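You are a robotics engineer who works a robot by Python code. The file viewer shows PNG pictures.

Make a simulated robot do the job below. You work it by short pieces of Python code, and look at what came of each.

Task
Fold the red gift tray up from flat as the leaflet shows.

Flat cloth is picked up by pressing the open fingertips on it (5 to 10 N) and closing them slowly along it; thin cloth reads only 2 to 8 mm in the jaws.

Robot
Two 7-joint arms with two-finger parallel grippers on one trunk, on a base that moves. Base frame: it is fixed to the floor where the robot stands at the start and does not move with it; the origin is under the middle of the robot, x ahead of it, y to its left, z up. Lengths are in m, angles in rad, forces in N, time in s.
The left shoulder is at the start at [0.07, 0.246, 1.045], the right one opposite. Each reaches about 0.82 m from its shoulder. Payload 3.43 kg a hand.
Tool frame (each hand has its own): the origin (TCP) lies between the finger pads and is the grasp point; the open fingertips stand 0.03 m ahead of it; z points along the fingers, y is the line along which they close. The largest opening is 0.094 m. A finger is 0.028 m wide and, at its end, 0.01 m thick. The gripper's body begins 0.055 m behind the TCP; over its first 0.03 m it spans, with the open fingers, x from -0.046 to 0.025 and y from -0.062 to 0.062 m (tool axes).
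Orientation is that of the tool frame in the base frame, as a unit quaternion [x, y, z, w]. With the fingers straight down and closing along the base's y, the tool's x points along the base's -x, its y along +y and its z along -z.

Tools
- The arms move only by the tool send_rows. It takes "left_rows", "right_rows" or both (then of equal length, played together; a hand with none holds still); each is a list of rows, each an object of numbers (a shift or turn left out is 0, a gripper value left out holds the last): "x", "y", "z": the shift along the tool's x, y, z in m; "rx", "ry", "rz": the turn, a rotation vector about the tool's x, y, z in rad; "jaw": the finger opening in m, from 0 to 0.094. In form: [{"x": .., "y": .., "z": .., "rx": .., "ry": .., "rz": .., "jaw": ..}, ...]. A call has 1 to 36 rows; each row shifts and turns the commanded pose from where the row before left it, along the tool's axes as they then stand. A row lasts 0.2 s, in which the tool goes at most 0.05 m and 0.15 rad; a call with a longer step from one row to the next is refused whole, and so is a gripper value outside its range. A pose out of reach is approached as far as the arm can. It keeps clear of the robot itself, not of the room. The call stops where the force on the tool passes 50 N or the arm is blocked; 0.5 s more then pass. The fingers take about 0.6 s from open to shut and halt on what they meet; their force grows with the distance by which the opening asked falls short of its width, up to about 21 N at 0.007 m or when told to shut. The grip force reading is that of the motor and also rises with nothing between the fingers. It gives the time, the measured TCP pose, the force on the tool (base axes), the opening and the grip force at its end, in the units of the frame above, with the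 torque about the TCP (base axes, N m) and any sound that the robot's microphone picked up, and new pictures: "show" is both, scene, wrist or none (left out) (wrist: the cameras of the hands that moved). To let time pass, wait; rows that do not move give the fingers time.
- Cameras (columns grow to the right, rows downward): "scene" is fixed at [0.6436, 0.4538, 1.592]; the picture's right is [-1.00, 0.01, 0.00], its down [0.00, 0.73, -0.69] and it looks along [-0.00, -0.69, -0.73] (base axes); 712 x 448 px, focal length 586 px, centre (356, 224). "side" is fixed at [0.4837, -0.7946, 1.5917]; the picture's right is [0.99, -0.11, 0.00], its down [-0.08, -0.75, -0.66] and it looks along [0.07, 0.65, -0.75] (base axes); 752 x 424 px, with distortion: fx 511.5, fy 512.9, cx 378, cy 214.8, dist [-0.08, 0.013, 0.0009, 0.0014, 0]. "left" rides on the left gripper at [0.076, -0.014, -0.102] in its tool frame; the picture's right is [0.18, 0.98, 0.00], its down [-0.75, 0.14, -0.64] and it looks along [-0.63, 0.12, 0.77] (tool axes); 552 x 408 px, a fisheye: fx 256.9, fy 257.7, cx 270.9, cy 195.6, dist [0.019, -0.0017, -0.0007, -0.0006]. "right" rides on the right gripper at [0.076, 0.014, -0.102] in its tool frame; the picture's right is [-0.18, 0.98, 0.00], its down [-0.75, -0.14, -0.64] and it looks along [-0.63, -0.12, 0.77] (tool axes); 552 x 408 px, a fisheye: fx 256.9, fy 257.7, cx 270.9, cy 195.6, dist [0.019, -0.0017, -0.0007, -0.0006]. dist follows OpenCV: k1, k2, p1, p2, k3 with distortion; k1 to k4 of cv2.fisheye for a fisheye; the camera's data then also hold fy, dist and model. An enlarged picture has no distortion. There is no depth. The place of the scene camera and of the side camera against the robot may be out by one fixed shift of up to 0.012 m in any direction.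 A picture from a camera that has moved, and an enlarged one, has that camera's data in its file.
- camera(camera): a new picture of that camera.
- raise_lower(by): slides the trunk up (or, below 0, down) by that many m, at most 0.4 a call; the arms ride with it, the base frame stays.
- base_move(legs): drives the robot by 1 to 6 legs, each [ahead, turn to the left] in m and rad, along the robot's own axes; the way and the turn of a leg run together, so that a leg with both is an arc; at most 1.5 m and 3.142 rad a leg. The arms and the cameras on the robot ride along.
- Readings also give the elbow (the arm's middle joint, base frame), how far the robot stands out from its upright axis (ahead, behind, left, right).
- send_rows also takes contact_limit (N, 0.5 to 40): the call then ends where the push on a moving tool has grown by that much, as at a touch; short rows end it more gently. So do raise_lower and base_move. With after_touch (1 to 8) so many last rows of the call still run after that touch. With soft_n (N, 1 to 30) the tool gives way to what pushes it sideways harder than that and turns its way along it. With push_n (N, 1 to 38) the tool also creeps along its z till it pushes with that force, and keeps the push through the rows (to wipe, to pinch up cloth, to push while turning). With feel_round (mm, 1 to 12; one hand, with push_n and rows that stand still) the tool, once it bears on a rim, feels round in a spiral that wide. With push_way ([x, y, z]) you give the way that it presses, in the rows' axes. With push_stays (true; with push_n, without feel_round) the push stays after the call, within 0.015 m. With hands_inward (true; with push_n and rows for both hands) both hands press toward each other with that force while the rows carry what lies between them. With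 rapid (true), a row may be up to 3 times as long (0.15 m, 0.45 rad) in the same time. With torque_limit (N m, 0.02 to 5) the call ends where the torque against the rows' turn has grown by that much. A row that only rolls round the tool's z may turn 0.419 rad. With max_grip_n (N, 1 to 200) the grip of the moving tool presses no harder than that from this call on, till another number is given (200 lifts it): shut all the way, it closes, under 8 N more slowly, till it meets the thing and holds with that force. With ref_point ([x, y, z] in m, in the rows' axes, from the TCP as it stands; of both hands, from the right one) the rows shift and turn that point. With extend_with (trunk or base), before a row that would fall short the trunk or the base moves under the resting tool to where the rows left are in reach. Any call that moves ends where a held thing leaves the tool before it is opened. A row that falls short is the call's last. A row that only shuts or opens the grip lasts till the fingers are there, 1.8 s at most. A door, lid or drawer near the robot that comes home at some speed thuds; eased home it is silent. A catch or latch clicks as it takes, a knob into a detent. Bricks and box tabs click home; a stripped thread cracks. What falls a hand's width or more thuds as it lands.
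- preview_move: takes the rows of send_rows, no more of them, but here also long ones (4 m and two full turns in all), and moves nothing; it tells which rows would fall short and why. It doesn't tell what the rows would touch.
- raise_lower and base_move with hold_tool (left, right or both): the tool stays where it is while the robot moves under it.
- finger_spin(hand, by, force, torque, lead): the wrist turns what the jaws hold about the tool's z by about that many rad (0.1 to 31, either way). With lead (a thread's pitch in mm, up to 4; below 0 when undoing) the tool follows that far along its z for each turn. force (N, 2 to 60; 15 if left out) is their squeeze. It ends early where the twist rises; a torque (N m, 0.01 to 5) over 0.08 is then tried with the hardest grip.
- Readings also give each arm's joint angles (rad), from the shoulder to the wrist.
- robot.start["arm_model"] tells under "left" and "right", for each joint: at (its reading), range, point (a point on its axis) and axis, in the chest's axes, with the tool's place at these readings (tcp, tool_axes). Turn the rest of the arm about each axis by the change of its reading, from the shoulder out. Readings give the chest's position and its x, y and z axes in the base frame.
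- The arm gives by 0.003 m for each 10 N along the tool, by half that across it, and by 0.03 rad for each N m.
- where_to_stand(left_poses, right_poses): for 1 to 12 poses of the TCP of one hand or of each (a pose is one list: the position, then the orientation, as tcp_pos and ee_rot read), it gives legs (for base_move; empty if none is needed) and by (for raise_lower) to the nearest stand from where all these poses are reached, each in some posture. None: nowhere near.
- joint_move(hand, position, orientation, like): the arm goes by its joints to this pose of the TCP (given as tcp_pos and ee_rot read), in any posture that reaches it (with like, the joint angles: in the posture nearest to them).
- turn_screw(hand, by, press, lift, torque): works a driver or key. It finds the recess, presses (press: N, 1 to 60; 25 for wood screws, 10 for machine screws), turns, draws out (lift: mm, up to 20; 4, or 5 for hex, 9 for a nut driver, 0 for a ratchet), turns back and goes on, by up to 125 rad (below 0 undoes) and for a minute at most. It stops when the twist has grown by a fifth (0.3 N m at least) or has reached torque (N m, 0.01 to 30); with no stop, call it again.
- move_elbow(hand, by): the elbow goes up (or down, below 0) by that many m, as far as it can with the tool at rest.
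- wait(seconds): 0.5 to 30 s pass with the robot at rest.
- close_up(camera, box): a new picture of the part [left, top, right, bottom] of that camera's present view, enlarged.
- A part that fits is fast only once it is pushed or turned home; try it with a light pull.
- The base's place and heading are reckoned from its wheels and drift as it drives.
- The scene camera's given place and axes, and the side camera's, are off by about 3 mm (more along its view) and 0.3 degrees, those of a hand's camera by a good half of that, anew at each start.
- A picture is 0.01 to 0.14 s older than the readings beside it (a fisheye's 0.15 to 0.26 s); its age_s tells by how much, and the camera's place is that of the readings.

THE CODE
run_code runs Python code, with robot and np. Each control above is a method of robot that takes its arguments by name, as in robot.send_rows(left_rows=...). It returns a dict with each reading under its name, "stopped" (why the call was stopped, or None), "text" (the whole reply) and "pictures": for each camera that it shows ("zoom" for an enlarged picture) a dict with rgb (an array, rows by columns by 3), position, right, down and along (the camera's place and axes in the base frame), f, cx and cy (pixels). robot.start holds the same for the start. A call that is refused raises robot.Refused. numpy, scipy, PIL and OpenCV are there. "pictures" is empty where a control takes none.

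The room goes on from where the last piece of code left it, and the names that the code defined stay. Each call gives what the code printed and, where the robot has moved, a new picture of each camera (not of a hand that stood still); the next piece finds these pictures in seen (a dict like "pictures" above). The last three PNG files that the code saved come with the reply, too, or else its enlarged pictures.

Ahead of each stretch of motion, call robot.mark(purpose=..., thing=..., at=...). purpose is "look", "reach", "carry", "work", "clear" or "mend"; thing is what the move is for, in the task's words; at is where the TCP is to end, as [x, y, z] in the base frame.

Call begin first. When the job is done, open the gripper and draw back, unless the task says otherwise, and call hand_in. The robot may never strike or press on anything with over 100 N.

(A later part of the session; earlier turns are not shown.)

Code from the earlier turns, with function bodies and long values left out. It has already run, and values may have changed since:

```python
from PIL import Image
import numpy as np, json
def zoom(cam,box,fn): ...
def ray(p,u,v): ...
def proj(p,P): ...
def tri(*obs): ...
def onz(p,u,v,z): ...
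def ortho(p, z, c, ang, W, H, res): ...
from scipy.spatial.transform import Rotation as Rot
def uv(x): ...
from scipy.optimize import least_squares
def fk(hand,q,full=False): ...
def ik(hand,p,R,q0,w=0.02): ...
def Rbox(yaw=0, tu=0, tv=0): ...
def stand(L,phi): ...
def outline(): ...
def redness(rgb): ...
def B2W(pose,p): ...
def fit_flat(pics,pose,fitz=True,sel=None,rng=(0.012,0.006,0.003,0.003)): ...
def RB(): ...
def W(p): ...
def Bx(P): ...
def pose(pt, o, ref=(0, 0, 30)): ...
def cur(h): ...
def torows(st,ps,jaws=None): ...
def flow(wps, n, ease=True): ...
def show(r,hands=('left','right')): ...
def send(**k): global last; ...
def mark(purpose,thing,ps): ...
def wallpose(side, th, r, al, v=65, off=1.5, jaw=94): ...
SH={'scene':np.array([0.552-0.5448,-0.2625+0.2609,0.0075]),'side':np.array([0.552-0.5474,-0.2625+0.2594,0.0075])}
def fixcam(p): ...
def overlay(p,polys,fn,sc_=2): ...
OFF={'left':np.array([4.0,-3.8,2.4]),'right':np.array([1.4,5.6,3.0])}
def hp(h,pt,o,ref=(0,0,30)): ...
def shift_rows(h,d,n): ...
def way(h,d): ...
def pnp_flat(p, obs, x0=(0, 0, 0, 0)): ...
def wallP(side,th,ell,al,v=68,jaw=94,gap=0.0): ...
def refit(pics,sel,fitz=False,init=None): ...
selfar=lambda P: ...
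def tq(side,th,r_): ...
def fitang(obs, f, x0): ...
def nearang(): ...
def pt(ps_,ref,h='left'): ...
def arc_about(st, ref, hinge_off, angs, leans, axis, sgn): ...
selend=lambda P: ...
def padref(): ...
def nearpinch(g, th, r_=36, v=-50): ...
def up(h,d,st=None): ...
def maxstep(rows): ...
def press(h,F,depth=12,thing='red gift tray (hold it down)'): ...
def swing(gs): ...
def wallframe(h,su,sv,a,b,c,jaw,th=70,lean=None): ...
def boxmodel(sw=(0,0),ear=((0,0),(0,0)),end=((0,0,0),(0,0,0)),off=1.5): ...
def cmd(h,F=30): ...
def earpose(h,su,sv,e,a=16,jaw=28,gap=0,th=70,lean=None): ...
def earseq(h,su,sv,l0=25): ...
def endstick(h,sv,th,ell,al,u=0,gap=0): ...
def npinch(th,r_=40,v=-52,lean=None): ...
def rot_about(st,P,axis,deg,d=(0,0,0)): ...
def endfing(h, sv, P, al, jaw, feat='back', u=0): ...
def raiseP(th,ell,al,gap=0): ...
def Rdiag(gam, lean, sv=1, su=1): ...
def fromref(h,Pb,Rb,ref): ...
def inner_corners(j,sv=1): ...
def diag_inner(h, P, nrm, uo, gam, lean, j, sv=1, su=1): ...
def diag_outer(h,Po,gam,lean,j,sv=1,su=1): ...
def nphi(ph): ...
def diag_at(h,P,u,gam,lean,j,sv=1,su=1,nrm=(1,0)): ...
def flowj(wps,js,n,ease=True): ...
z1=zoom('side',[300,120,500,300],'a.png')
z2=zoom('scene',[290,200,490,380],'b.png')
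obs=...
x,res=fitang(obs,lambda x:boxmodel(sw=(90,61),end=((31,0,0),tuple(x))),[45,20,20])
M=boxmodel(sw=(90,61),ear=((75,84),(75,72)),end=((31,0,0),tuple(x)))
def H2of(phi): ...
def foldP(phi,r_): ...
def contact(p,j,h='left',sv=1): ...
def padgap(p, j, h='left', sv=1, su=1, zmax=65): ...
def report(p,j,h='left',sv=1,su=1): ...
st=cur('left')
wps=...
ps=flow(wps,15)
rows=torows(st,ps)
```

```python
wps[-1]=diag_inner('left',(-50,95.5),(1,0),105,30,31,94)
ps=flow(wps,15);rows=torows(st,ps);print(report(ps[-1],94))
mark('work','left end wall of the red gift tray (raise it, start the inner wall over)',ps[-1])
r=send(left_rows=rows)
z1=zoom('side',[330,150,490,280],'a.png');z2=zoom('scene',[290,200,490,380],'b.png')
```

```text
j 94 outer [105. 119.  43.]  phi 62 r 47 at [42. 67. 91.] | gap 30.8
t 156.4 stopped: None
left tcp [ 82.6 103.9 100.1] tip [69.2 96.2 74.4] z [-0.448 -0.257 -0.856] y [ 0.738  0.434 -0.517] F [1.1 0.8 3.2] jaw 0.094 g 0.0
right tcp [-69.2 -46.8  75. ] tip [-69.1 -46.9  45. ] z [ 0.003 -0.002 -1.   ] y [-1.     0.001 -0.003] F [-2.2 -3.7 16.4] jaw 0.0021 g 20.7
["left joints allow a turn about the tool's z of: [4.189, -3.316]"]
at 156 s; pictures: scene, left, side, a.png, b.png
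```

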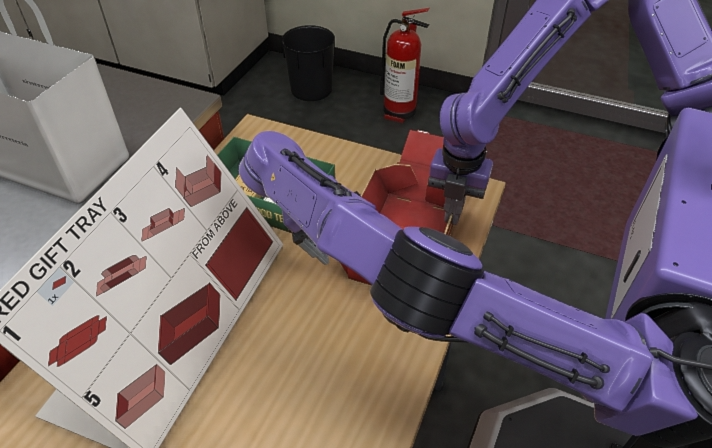

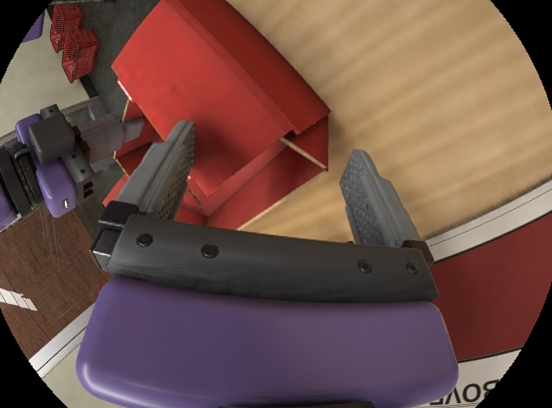

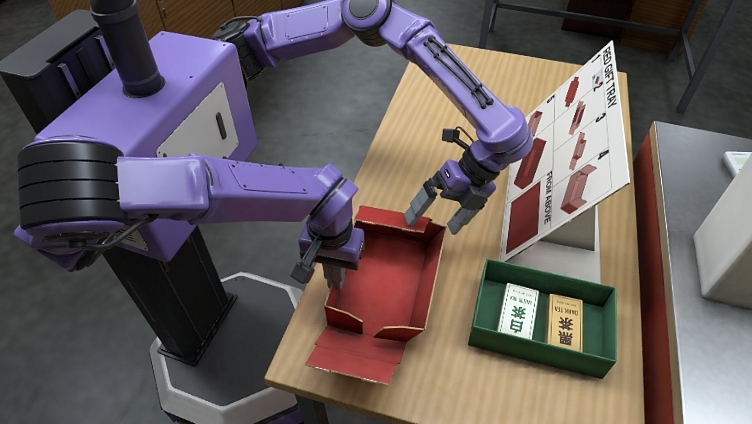

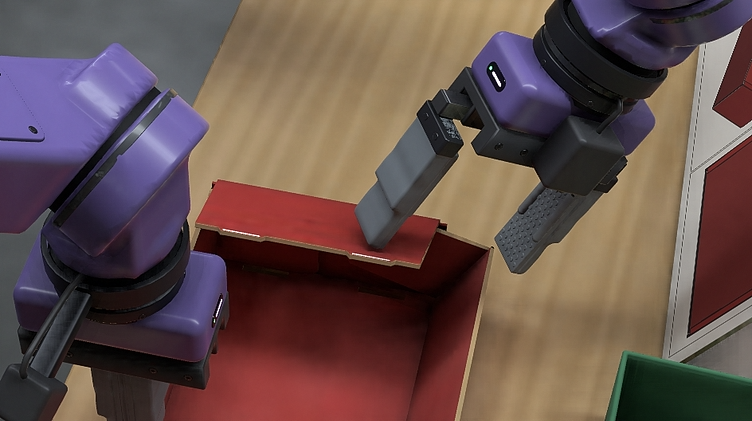

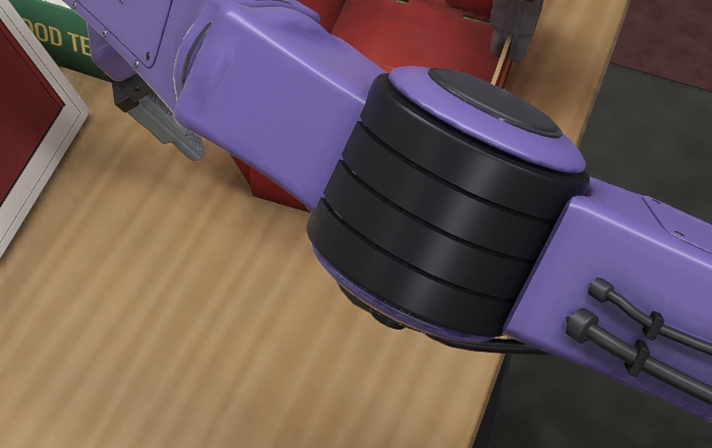

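```python
def fingers(h,j,p=None):
    p=p or cur(h);D={}
    for s in(-1,1):
        D['pad%s%d'%(h,s)]=np.array([pt(p,(x,s*j/2,z),h) for x,z in((-14,30),(14,30),(14,2),(-14,2))])
        D['end%s%d'%(h,s)]=np.array([pt(p,(x,s*(j/2+y),30),h) for x,y in((-14,0),(14,0),(14,9.5),(-14,9.5))])
    return D
zl=zoom('left',[120,40,420,262],'c.png')
M=boxmodel(sw=(90,61),ear=((75,90),(75,100)),end=((31,0,0),(88,55,10)))
for k in ['ear00','ear10','out0','rim0','in0','slot0-1','slot01','sw0']: M.pop(k)
M.update(fingers('left',94))
overlay(z1,M,'a.png');overlay(zl,M,'c.png')
```

```text
at 156 s; pictures: a.png, c.png
```

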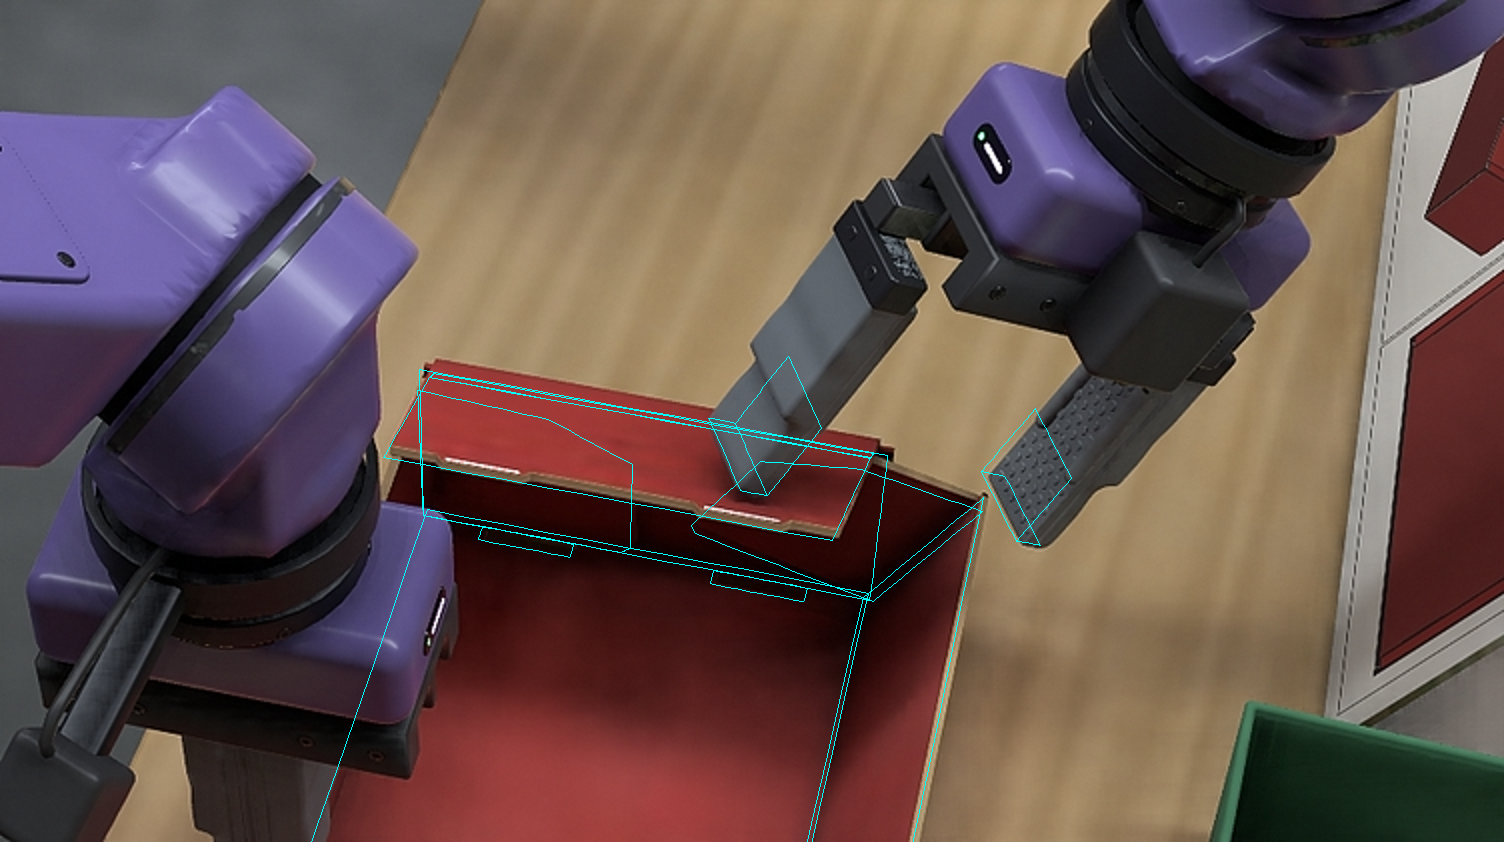

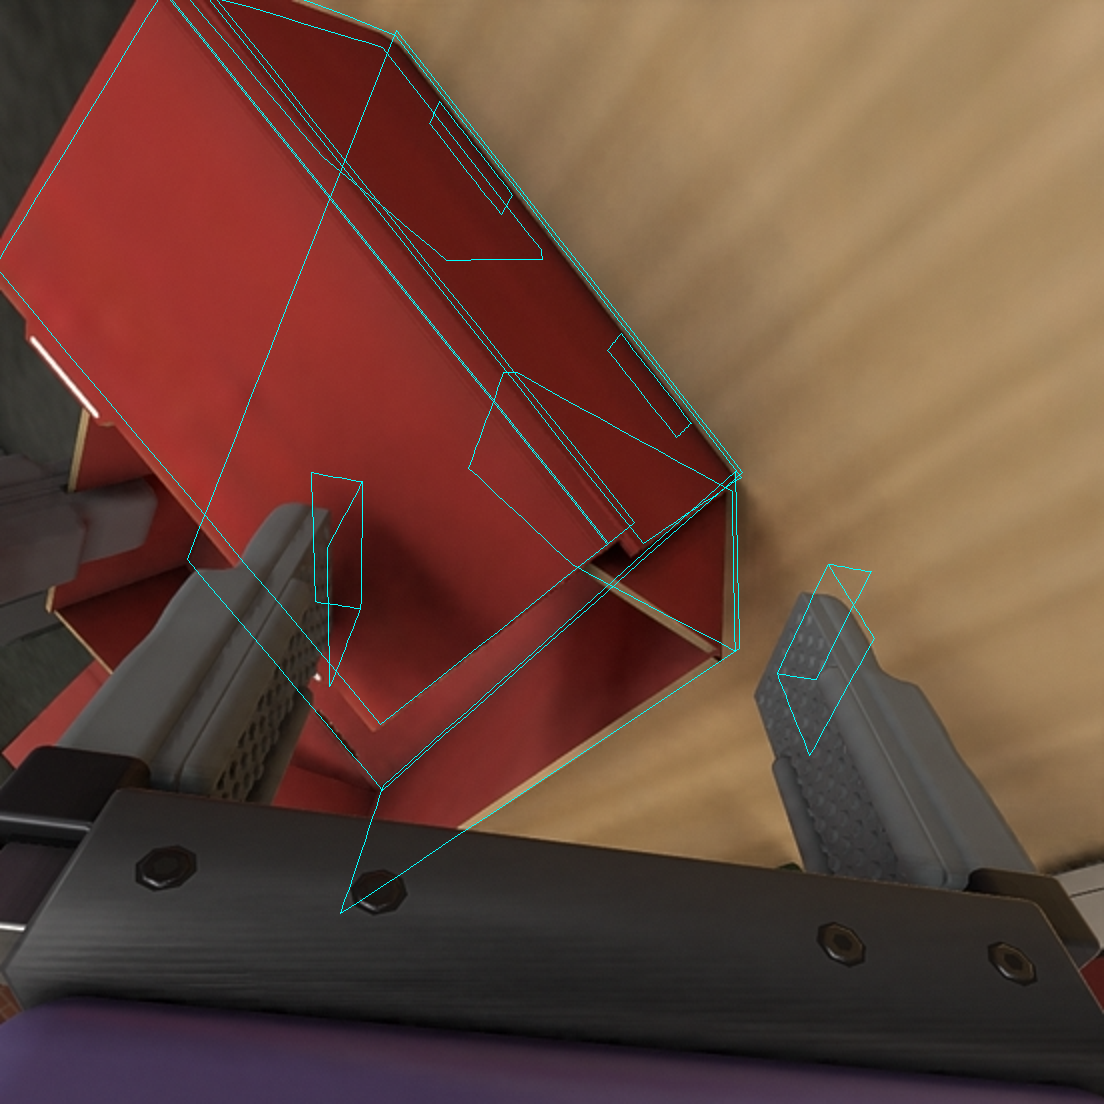

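```python
OFF0={k:v.copy() for k,v in OFF.items()}
def fingers0(h,j):
    D=fingers(h,j);return {k:v+OFF[h] for k,v in D.items()}
za=zoom('left',[270,90,390,210],'a0.png');zb=zoom('left',[100,0,260,160],'b0.png');zc=zoom('left',[140,110,260,230],'c0.png')
F0=fingers0('left',94)
overlay(za,F0,'a.png');overlay(zb,F0,'b.png');overlay(zc,F0,'c.png')
```

```text
at 156 s; pictures: a.png, b.png, c.png
```

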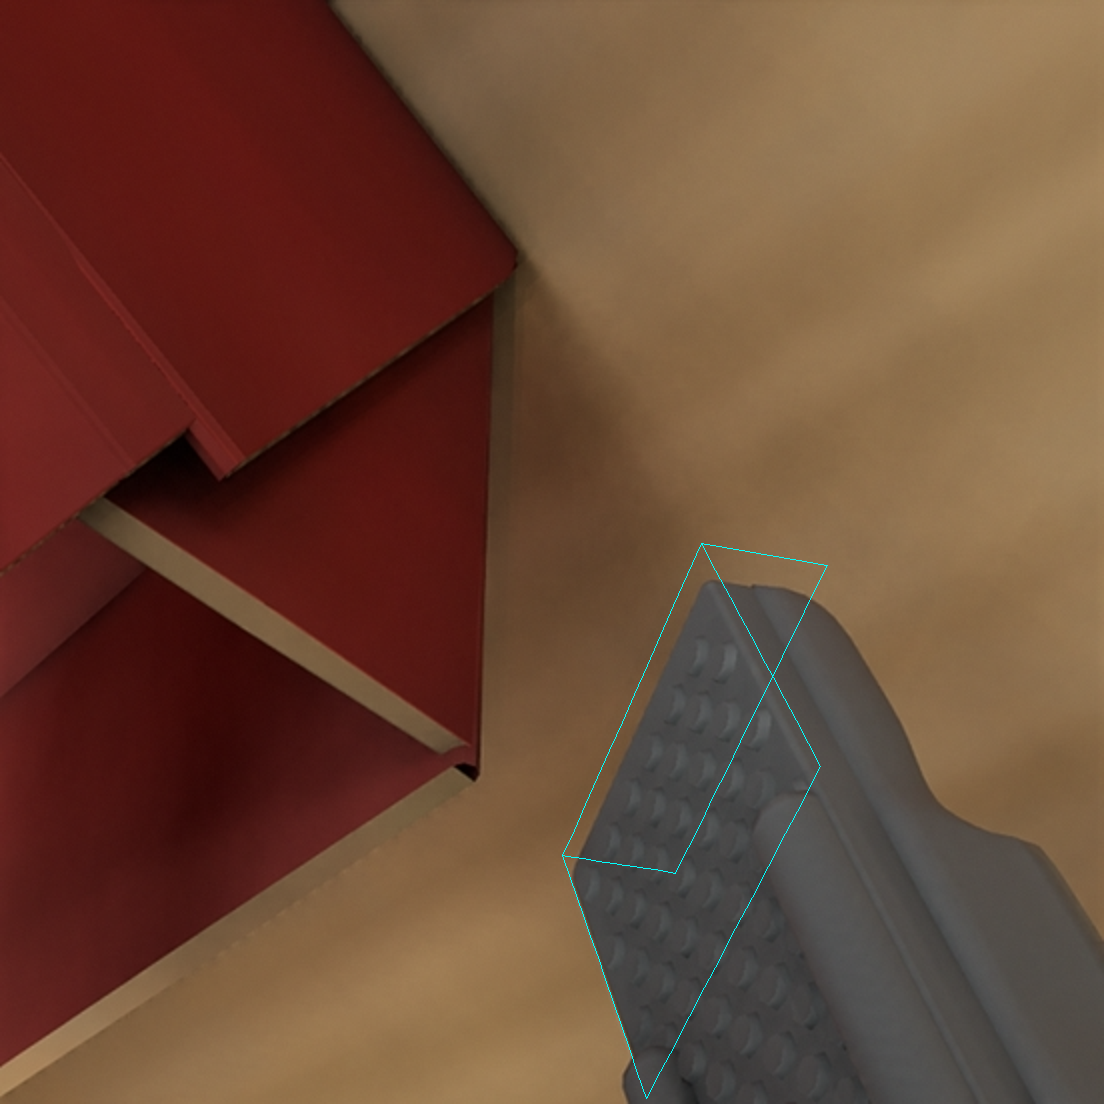

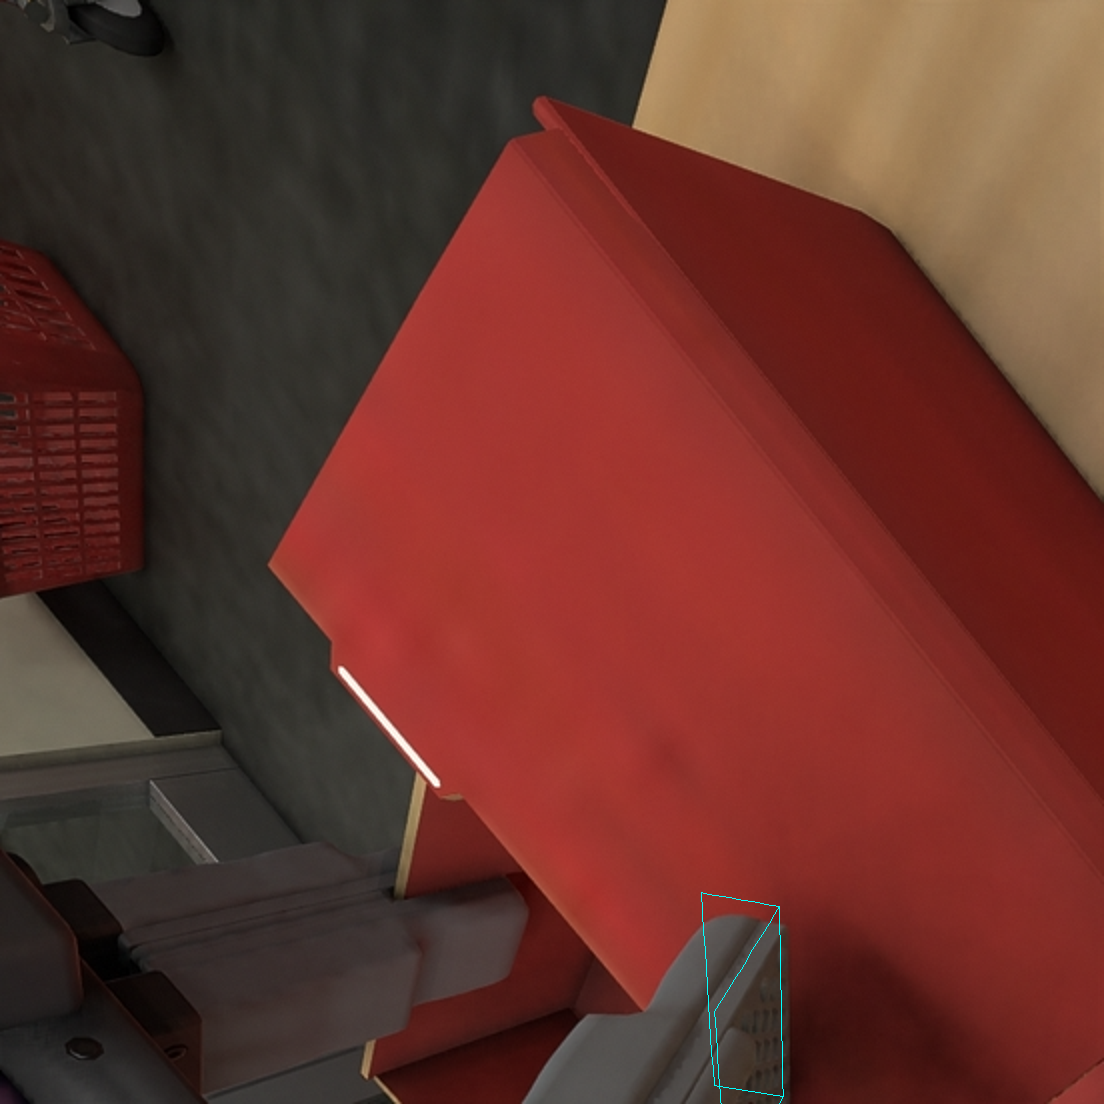

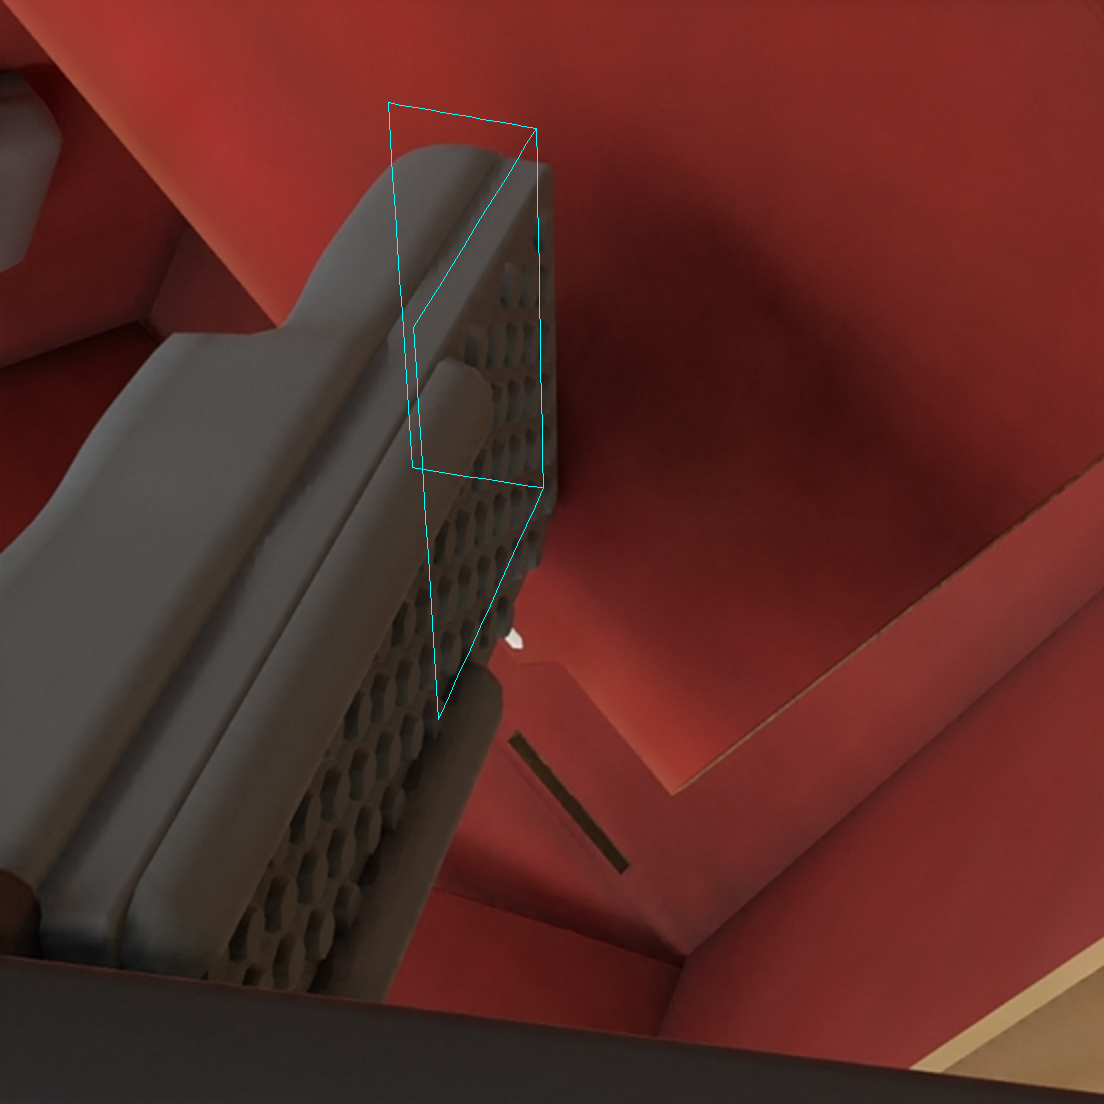

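```python
def hcam(p,d=(0.9,1.8)):
    q=dict(p);base=robot_left_axes
    q['position']=np.array(p['position'])-(base[0]*d[0]+base[1]*d[1])/1000
    return q
robot_left_axes=(np.array(seen['left']['right']),np.array(seen['left']['down']))
def px2(p,Pw): return (proj(p,Pw)[0]+0.5)*2-0.5
c=cur('left')
for p,ref,px in ((za,(13.5,47,29.7),(710,580)),(za,(-13.5,47,29.7),(575,872)),(zc,(13.5,-47,29.7),(553,165)),(zc,(-13.5,-47,29.7),(558,500))):
    print((px2(hcam(p),c[0]+c[1]@np.array(ref)/1000)-px).round(0))
def pts(x):
    th,ps1,ps2,fw=x[4:8]
    Mo=boxmodel(sw=(90,fw),end=((31,0,0),(th,ps1,ps2)),off=-1.5)
    Q=Rot.from_rotvec([0,0,np.radians(x[3])]).as_matrix();C=np.array([70,115,0.])
    f=lambda P:W(Q@(np.array(P,float)-C)+C+x[:3])
    return [(za,f(Mo['out1'][1]),(517,256)),(za,f(Mo['out1'][2]),(245,460)),(za,f(Mo['sw1'][2]),(478,779)),
            (zb,f(Mo['out1'][3]),(545,98)),(zb,f(Mo['out1'][0]),(868,213)),(zb,f(Mo['in1'][3]),(270,565)),(zc,f(Mo['in1'][2]),(672,794)),
            (zb,f(Mo['in1'][0]),(510,142)),(za,f(Mo['in1'][1]),(125,470)),
            (zc,f((69,-109,0)),(688,957)),(zc,f((22.3,-105.5,0)),(518,731)),(zc,f((51.8,-105.5,0)),(630,865))]
g=lambda x:np.concatenate([px2(hcam(p),P)-px for p,P,px in pts(x)])
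s=least_squares(g,[0,0,0,0,88,55,10,61]);print(s.x.round(1));print(s.fun.round(0).reshape(-1,2))
J=s.jac;print(np.sqrt(np.diag(np.linalg.inv(J.T@J))*np.mean(s.fun**2)*1.5).round(1))
```

```text
[ 3. -3.]
[2. 4.]
[-4. -0.]
[-4.  9.]
[-1.7 -4.7 -0.4 -0.2 87.7 24.1 44.2 63.7]
[[ 5. 11.]
 [-2. -3.]
 [ 3. -4.]
 [-4. -4.]
 [14. 13.]
 [ 1.  5.]
 [-3.  1.]
 [-6. -4.]
 [-4. -2.]
 [ 2. -6.]
 [-1. -2.]
 [ 2.  0.]]
[0.3 0.5 0.5 0.1 0.5 6.2 6.1 0.6]
at 156 s; pictures: none, as the robot has not moved
```

```python
zs=zoom('side',[395,180,465,250],'a0.png');zt=zoom('scene',[310,225,400,305],'b0.png')
Mo=boxmodel(sw=(90,63),end=((31,0,0),(87.7,24,44)),off=-1.5)
M={k:Mo[k] for k in('sw1','out1','in1','slot11')};M.update(fingers('left',94))
overlay(zs,M,'a.png');overlay(zt,M,'b.png');print(SH)
```

```text
{'scene': array([ 0.0072, -0.0016,  0.0075]), 'side': array([ 0.0046, -0.0031,  0.0075])}
at 156 s; pictures: b0.png, a.png, b.png
```

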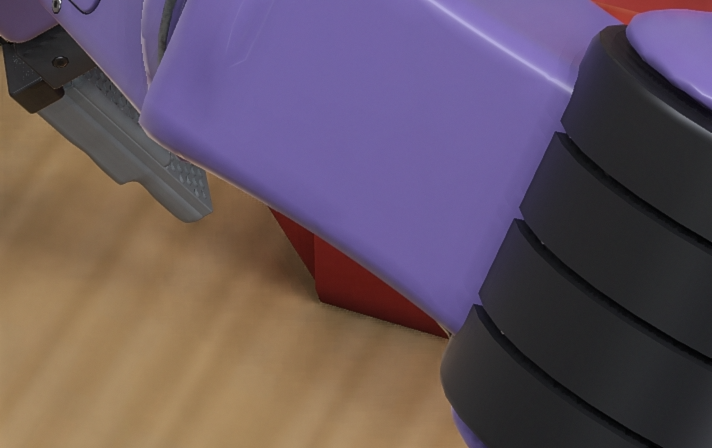

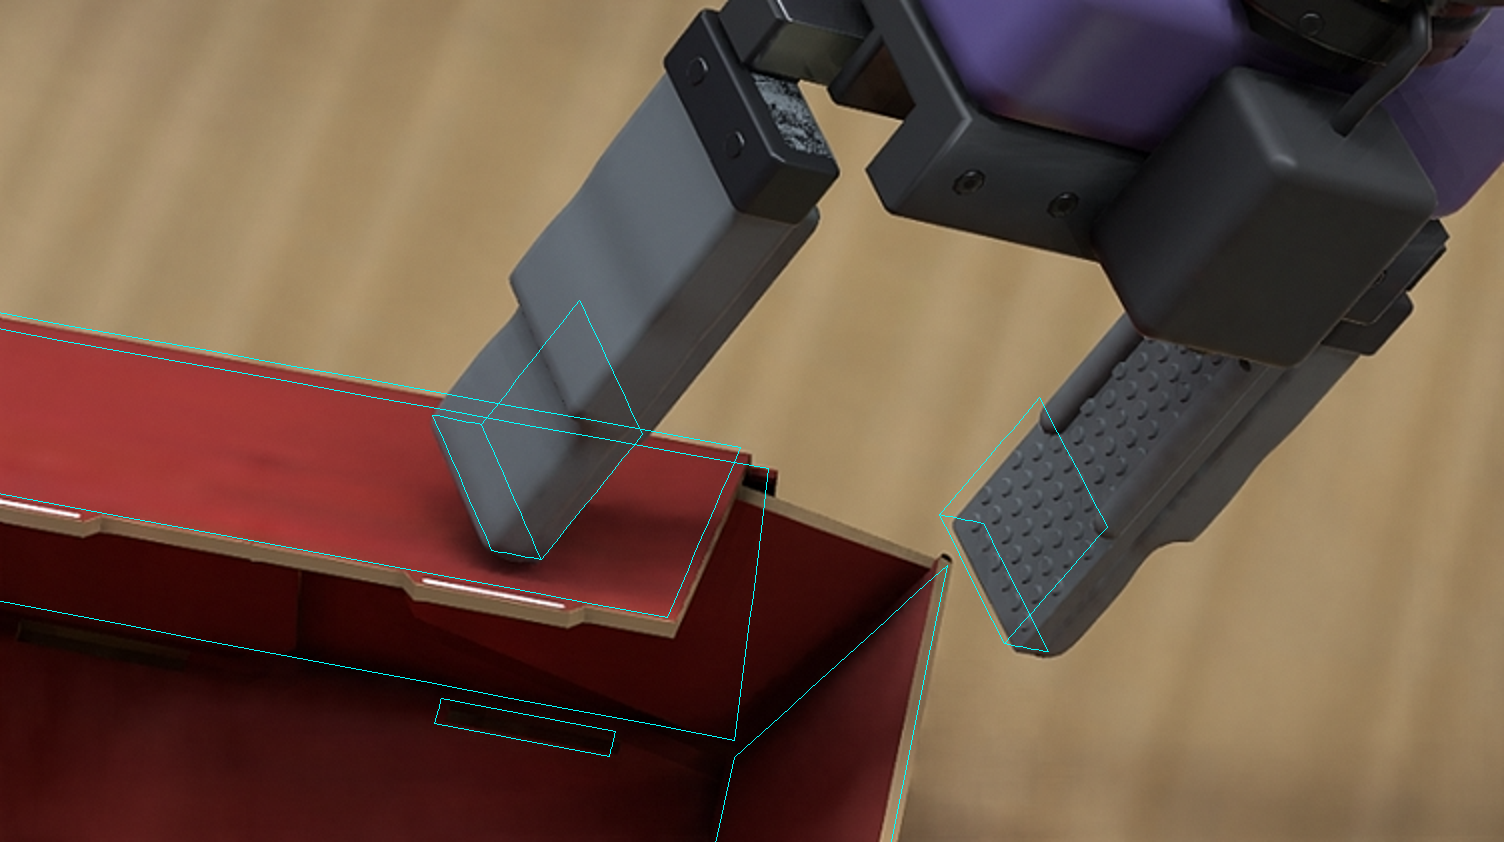

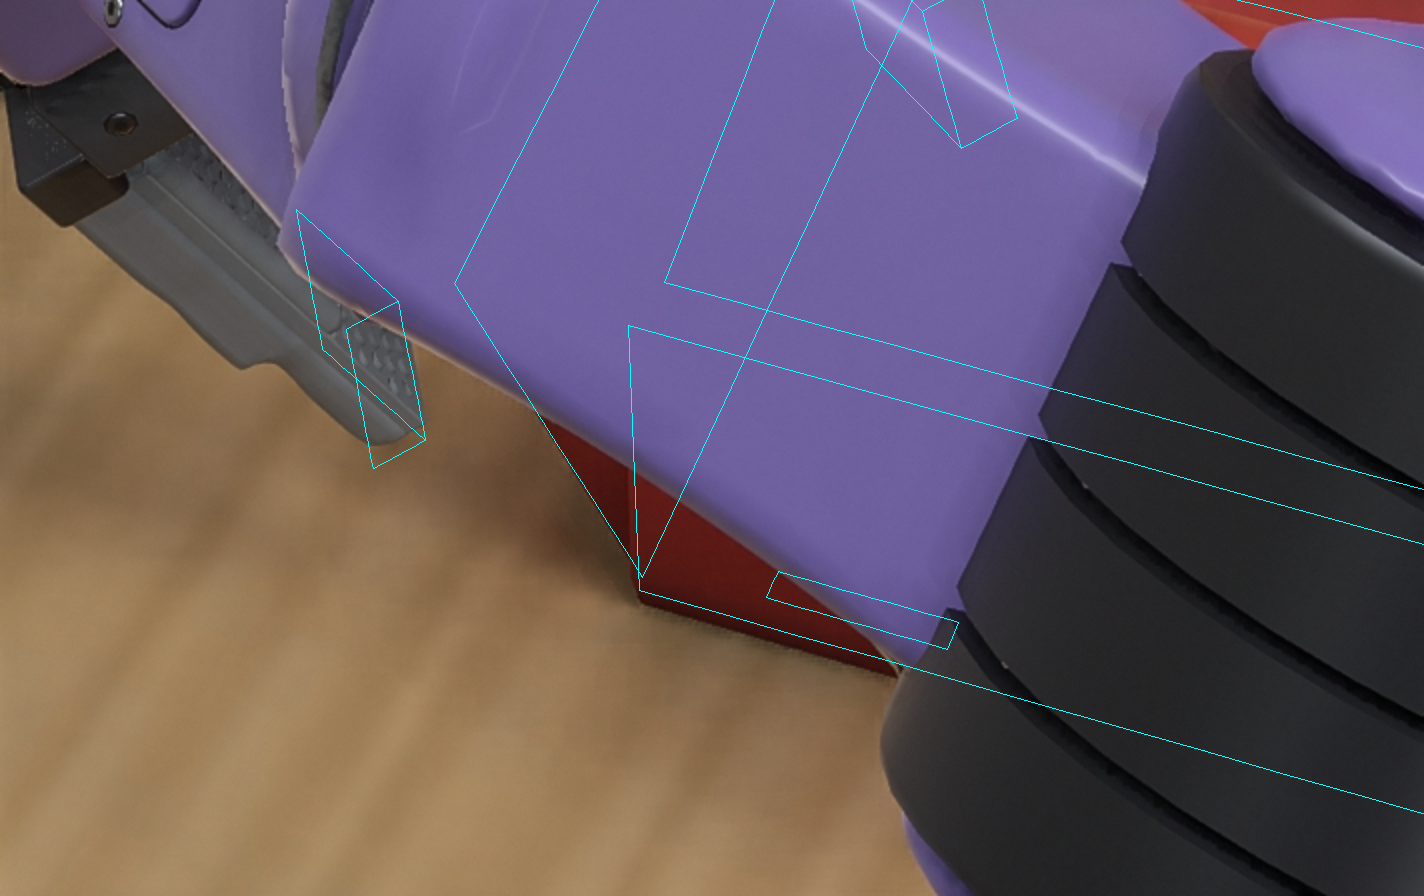

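```python
OFF['left']=np.array([-1.8,-3.0,3.5])
def solveP(h,phi,r_,j,zo,gap,lat,sv=1,su=1,x0=(35,25)):
    def mk(x):
        g=np.radians(x[0]);P=np.array([71.6,115.1])+gap*np.array([np.cos(g),np.sin(g)])+lat*np.array([np.sin(g),-np.cos(g)])
        return diag_outer(h,(su*P[0],sv*P[1],zo),x[0],x[1],j,sv,su)
    s=least_squares(lambda x:np.array(contact(mk(x),j,h,sv)[:2])-[phi,r_],x0)
    return mk(s.x),s.x.round(1)
st=cur('left');print(report(st,94))
for a in [(66,49,94,44,1,2),(68,49,94,42,1,2),(78,53,94,42,1,2),(87,57,94,40,1,2),(100,38,94,36,1,2),(112,39,94,32,1,2),(124,41,90,28,1,2)]:
    p,x=solveP('left',*a);print(x,report(p,a[2]))
```

```text
j 94 outer [106. 120.  47.]  phi 58 r 48 at [43. 68. 95.] | gap 31.7
[28.2 28.4] j 94 outer [ 73. 114.  44.]  phi 66 r 49 at [ 7. 63. 89.] | gap 1.0
[29.  28.6] j 94 outer [ 73. 114.  42.]  phi 68 r 49 at [ 8. 62. 87.] | gap 1.0
[33.4 22.9] j 94 outer [ 74. 114.  42.]  phi 78 r 53 at [ 8. 55. 79.] | gap 1.0
[37.  18.3] j 94 outer [ 74. 114.  40.]  phi 87 r 57 at [10. 50. 70.] | gap 1.0
[37.2 13.8] j 94 outer [ 74. 114.  36.]  phi 100 r 38 at [-7. 69. 58.] | gap 1.0
[36.1 11.2] j 94 outer [ 74. 114.  32.]  phi 112 r 39 at [-9. 70. 50.] | gap 1.0
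[36.2  8.9] j 90 outer [ 74. 114.  28.]  phi 124 r 41 at [-6. 72. 42.] | gap 1.0
at 156 s; pictures: none, as the robot has not moved
```

```python
pB,x=solveP('left',66,49,94,44,1.5,2)
ps=flow([st,pB],8);rows=torows(st,ps)
mark('work','far side wall of the red gift tray (hold it upright for the fold)',pB)
r=send(left_rows=rows,contact_limit=12)
print(report(cur('left'),94))
zs=zoom('side',[350,170,470,260],'a0.png');zl=zoom('left',[120,40,420,262],'c0.png')
Mo=boxmodel(sw=(90,87),end=((31,0,0),(89,24,44)),off=-1.5)
M={k:Mo[k] for k in('sw1','out1','in1','slot11')};M.update(fingers('left',94))
overlay(zs,M,'a.png');Image.open('c0.png').resize((1104,1104),Image.BICUBIC).save('c.png')
```

```text
t 158.5 stopped: None
left tcp [48.3 99.  94.3] tip [36.  92.4 67.7] z [-0.409 -0.222 -0.885] y [ 0.781  0.417 -0.465] F [5.9 2.9 3.1] jaw 0.094 g 0.1
right tcp [-69.3 -46.8  75. ] tip [-69.2 -46.9  45. ] z [ 0.002 -0.004 -1.   ] y [-1.    -0.003 -0.002] F [-4.3 -4.2 18. ] jaw 0.0021 g 21.0
["left joints allow a turn about the tool's z of: [4.189, -3.491]"]
j 94 outer [ 75. 115.  42.]  phi 68 r 47 at [ 7. 64. 86.] | gap 2.5
at 158 s; pictures: scene, left, side, c0.png, a.png, c.png
```

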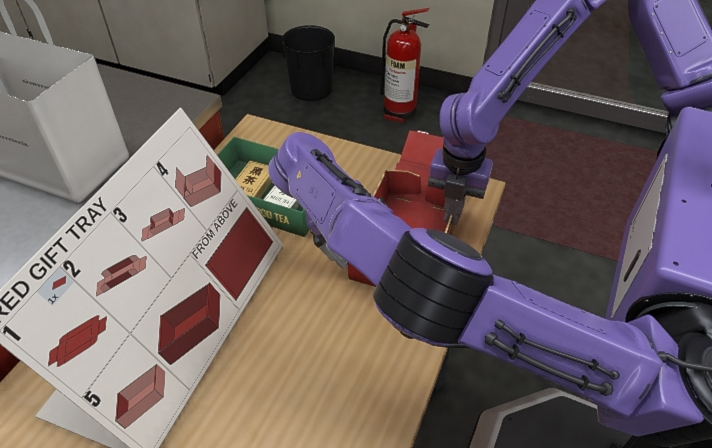

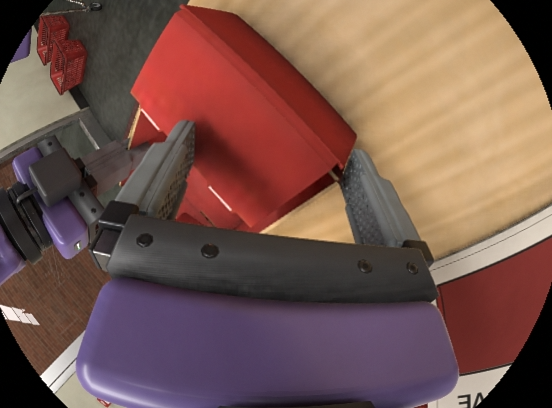

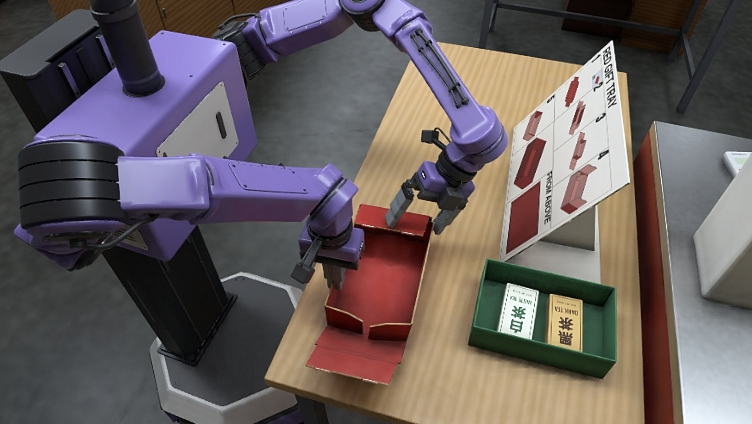

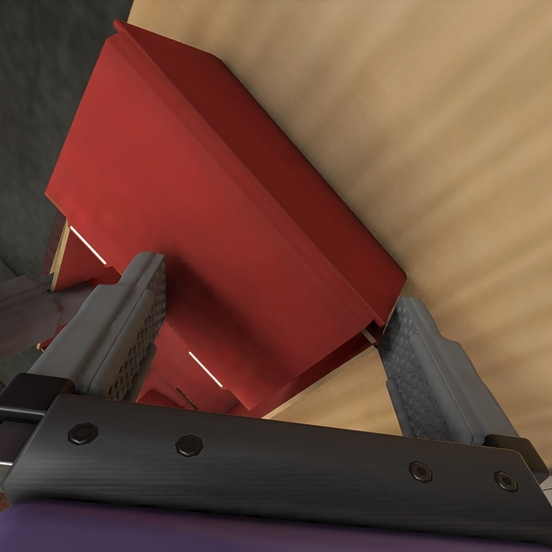

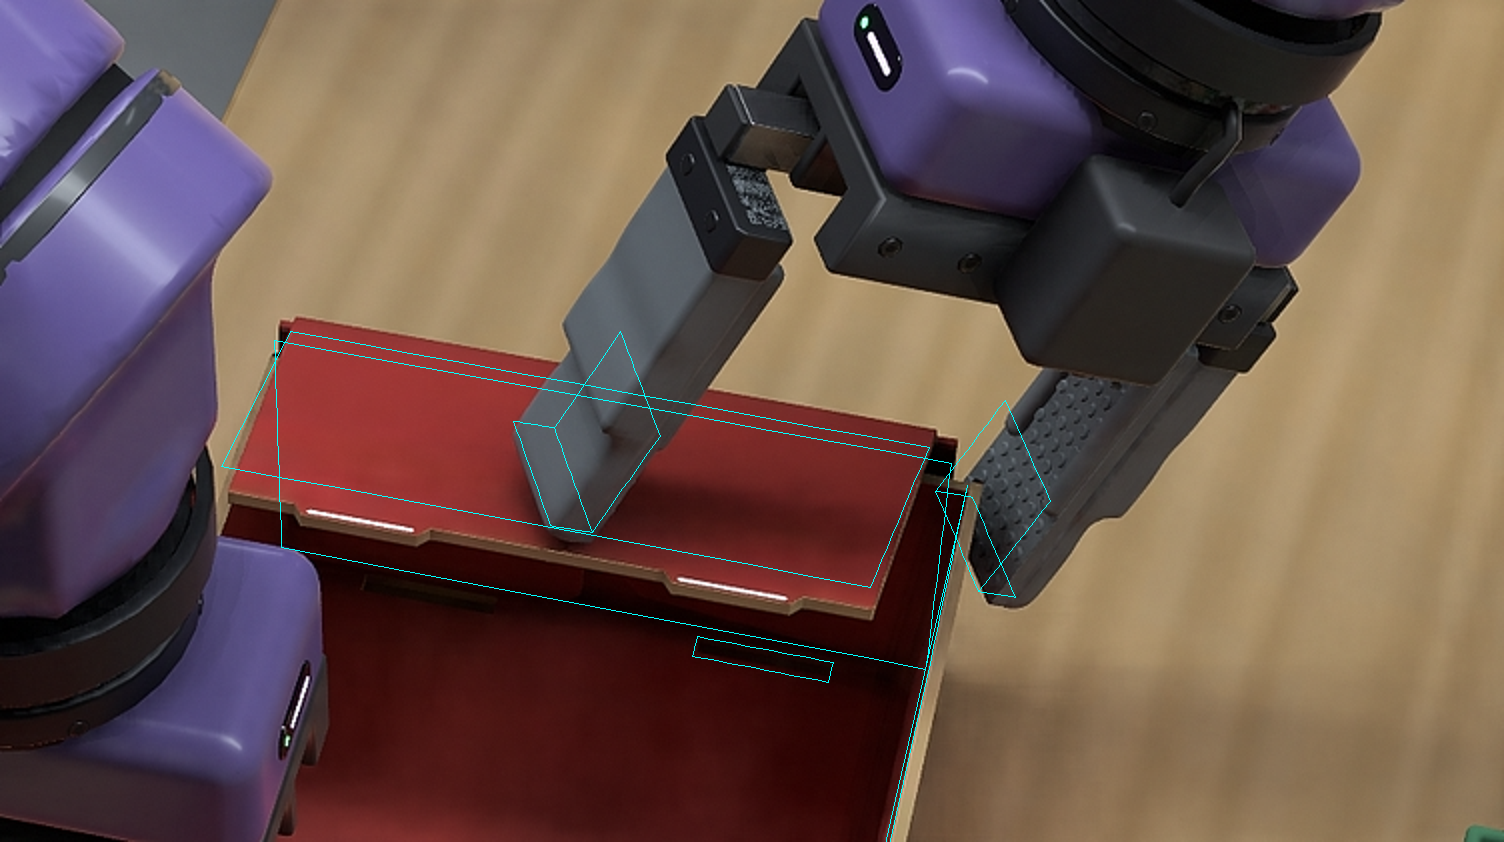

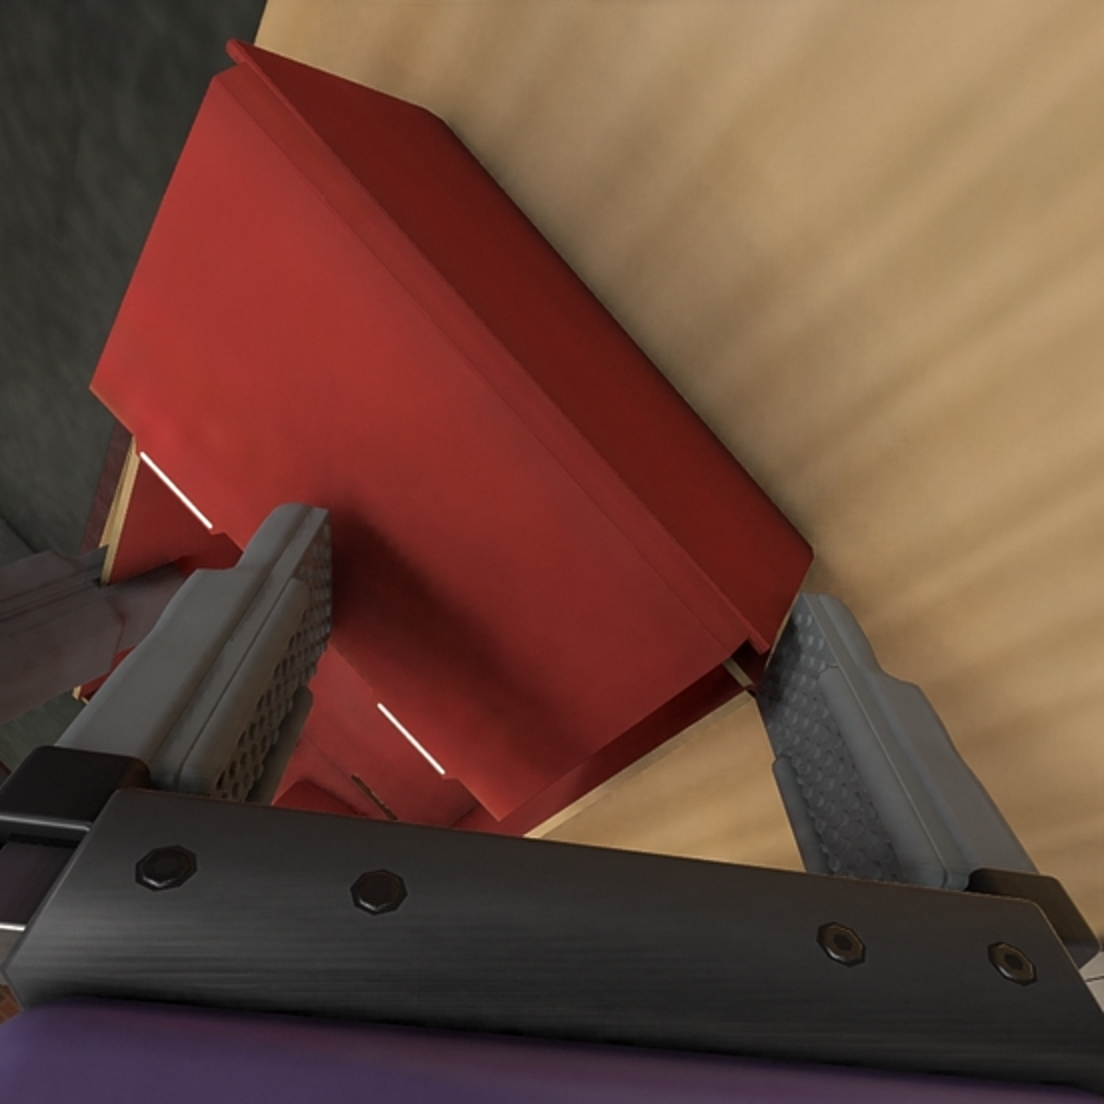

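```python
spec=[(77,51,94,42,0.3,2),(87,56,94,40,0.3,2),(100,38,94,36,0.3,2),(113,39,94,32,0.3,2)]
wps=[pB]+[solveP('left',*a)[0] for a in spec]
ps=flow(wps,12)
for p in ps: print(report(p,94))
rows=torows(pB,ps);print(maxstep(rows))
pv=robot.preview_move(left_rows=rows)['text'];print(pv)
if 'every row' in pv:
    mark('work','left inner wall of the red gift tray (fold it over the ears)',ps[-1])
    r=send(left_rows=rows,contact_limit=14)
    pC=ps[-1];print(report(cur('left'),94))
    zs=zoom('side',[350,170,470,260],'a.png');zl=zoom('left',[120,40,420,262],'c.png')
```

```text
j 94 outer [ 74. 114.  44.]  phi 68 r 49 at [ 7. 62. 87.] | gap 1.2
j 94 outer [ 73. 114.  43.]  phi 70 r 50 at [ 6. 61. 85.] | gap 0.8
j 94 outer [ 73. 114.  43.]  phi 73 r 50 at [ 6. 59. 82.] | gap 0.5
j 94 outer [ 73. 114.  42.]  phi 77 r 51 at [ 6. 58. 79.] | gap 0.3
j 94 outer [ 73. 114.  41.]  phi 80 r 52 at [ 6. 55. 76.] | gap 0.2
j 94 outer [ 73. 114.  41.]  phi 83 r 54 at [ 7. 53. 73.] | gap 0.3
j 94 outer [ 73. 114.  40.]  phi 87 r 56 at [ 8. 51. 70.] | gap 0.3
j 94 outer [ 73. 114.  39.]  phi 92 r 36 at [-7. 71. 65.] | gap 0.4
j 94 outer [ 73. 114.  37.]  phi 98 r 38 at [-8. 69. 60.] | gap 0.3
j 94 outer [ 73. 114.  35.]  phi 104 r 38 at [-8. 70. 56.] | gap 0.3
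j 94 outer [ 73. 114.  33.]  phi 109 r 39 at [-9. 70. 52.] | gap 0.3
j 94 outer [ 73. 114.  32.]  phi 113 r 39 at [-10.  70.  50.] | gap 0.3
(np.float64(0.0035), np.float64(0.039))
every row is in reach
t 161.3 stopped: None
left tcp [39.  88.3 75.3] tip [34.6 85.  45.8] z [-0.147 -0.111 -0.983] y [ 0.802  0.568 -0.184] F [4.3 2.5 4.7] jaw 0.094 g 0.0
right tcp [-69.4 -46.8  74.9] tip [-69.3 -46.9  44.9] z [ 0.002 -0.004 -1.   ] y [-1.    -0.003 -0.002] F [-2.9 -3.4 17.3] jaw 0.0021 g 20.9
["left joints allow a turn about the tool's z of: [4.363, -2.967]"]
j 94 outer [ 74. 115.  34.]  phi 112 r 37 at [-9. 72. 51.] | gap 1.8
at 161 s; pictures: scene, left, side, a.png, c.png
```

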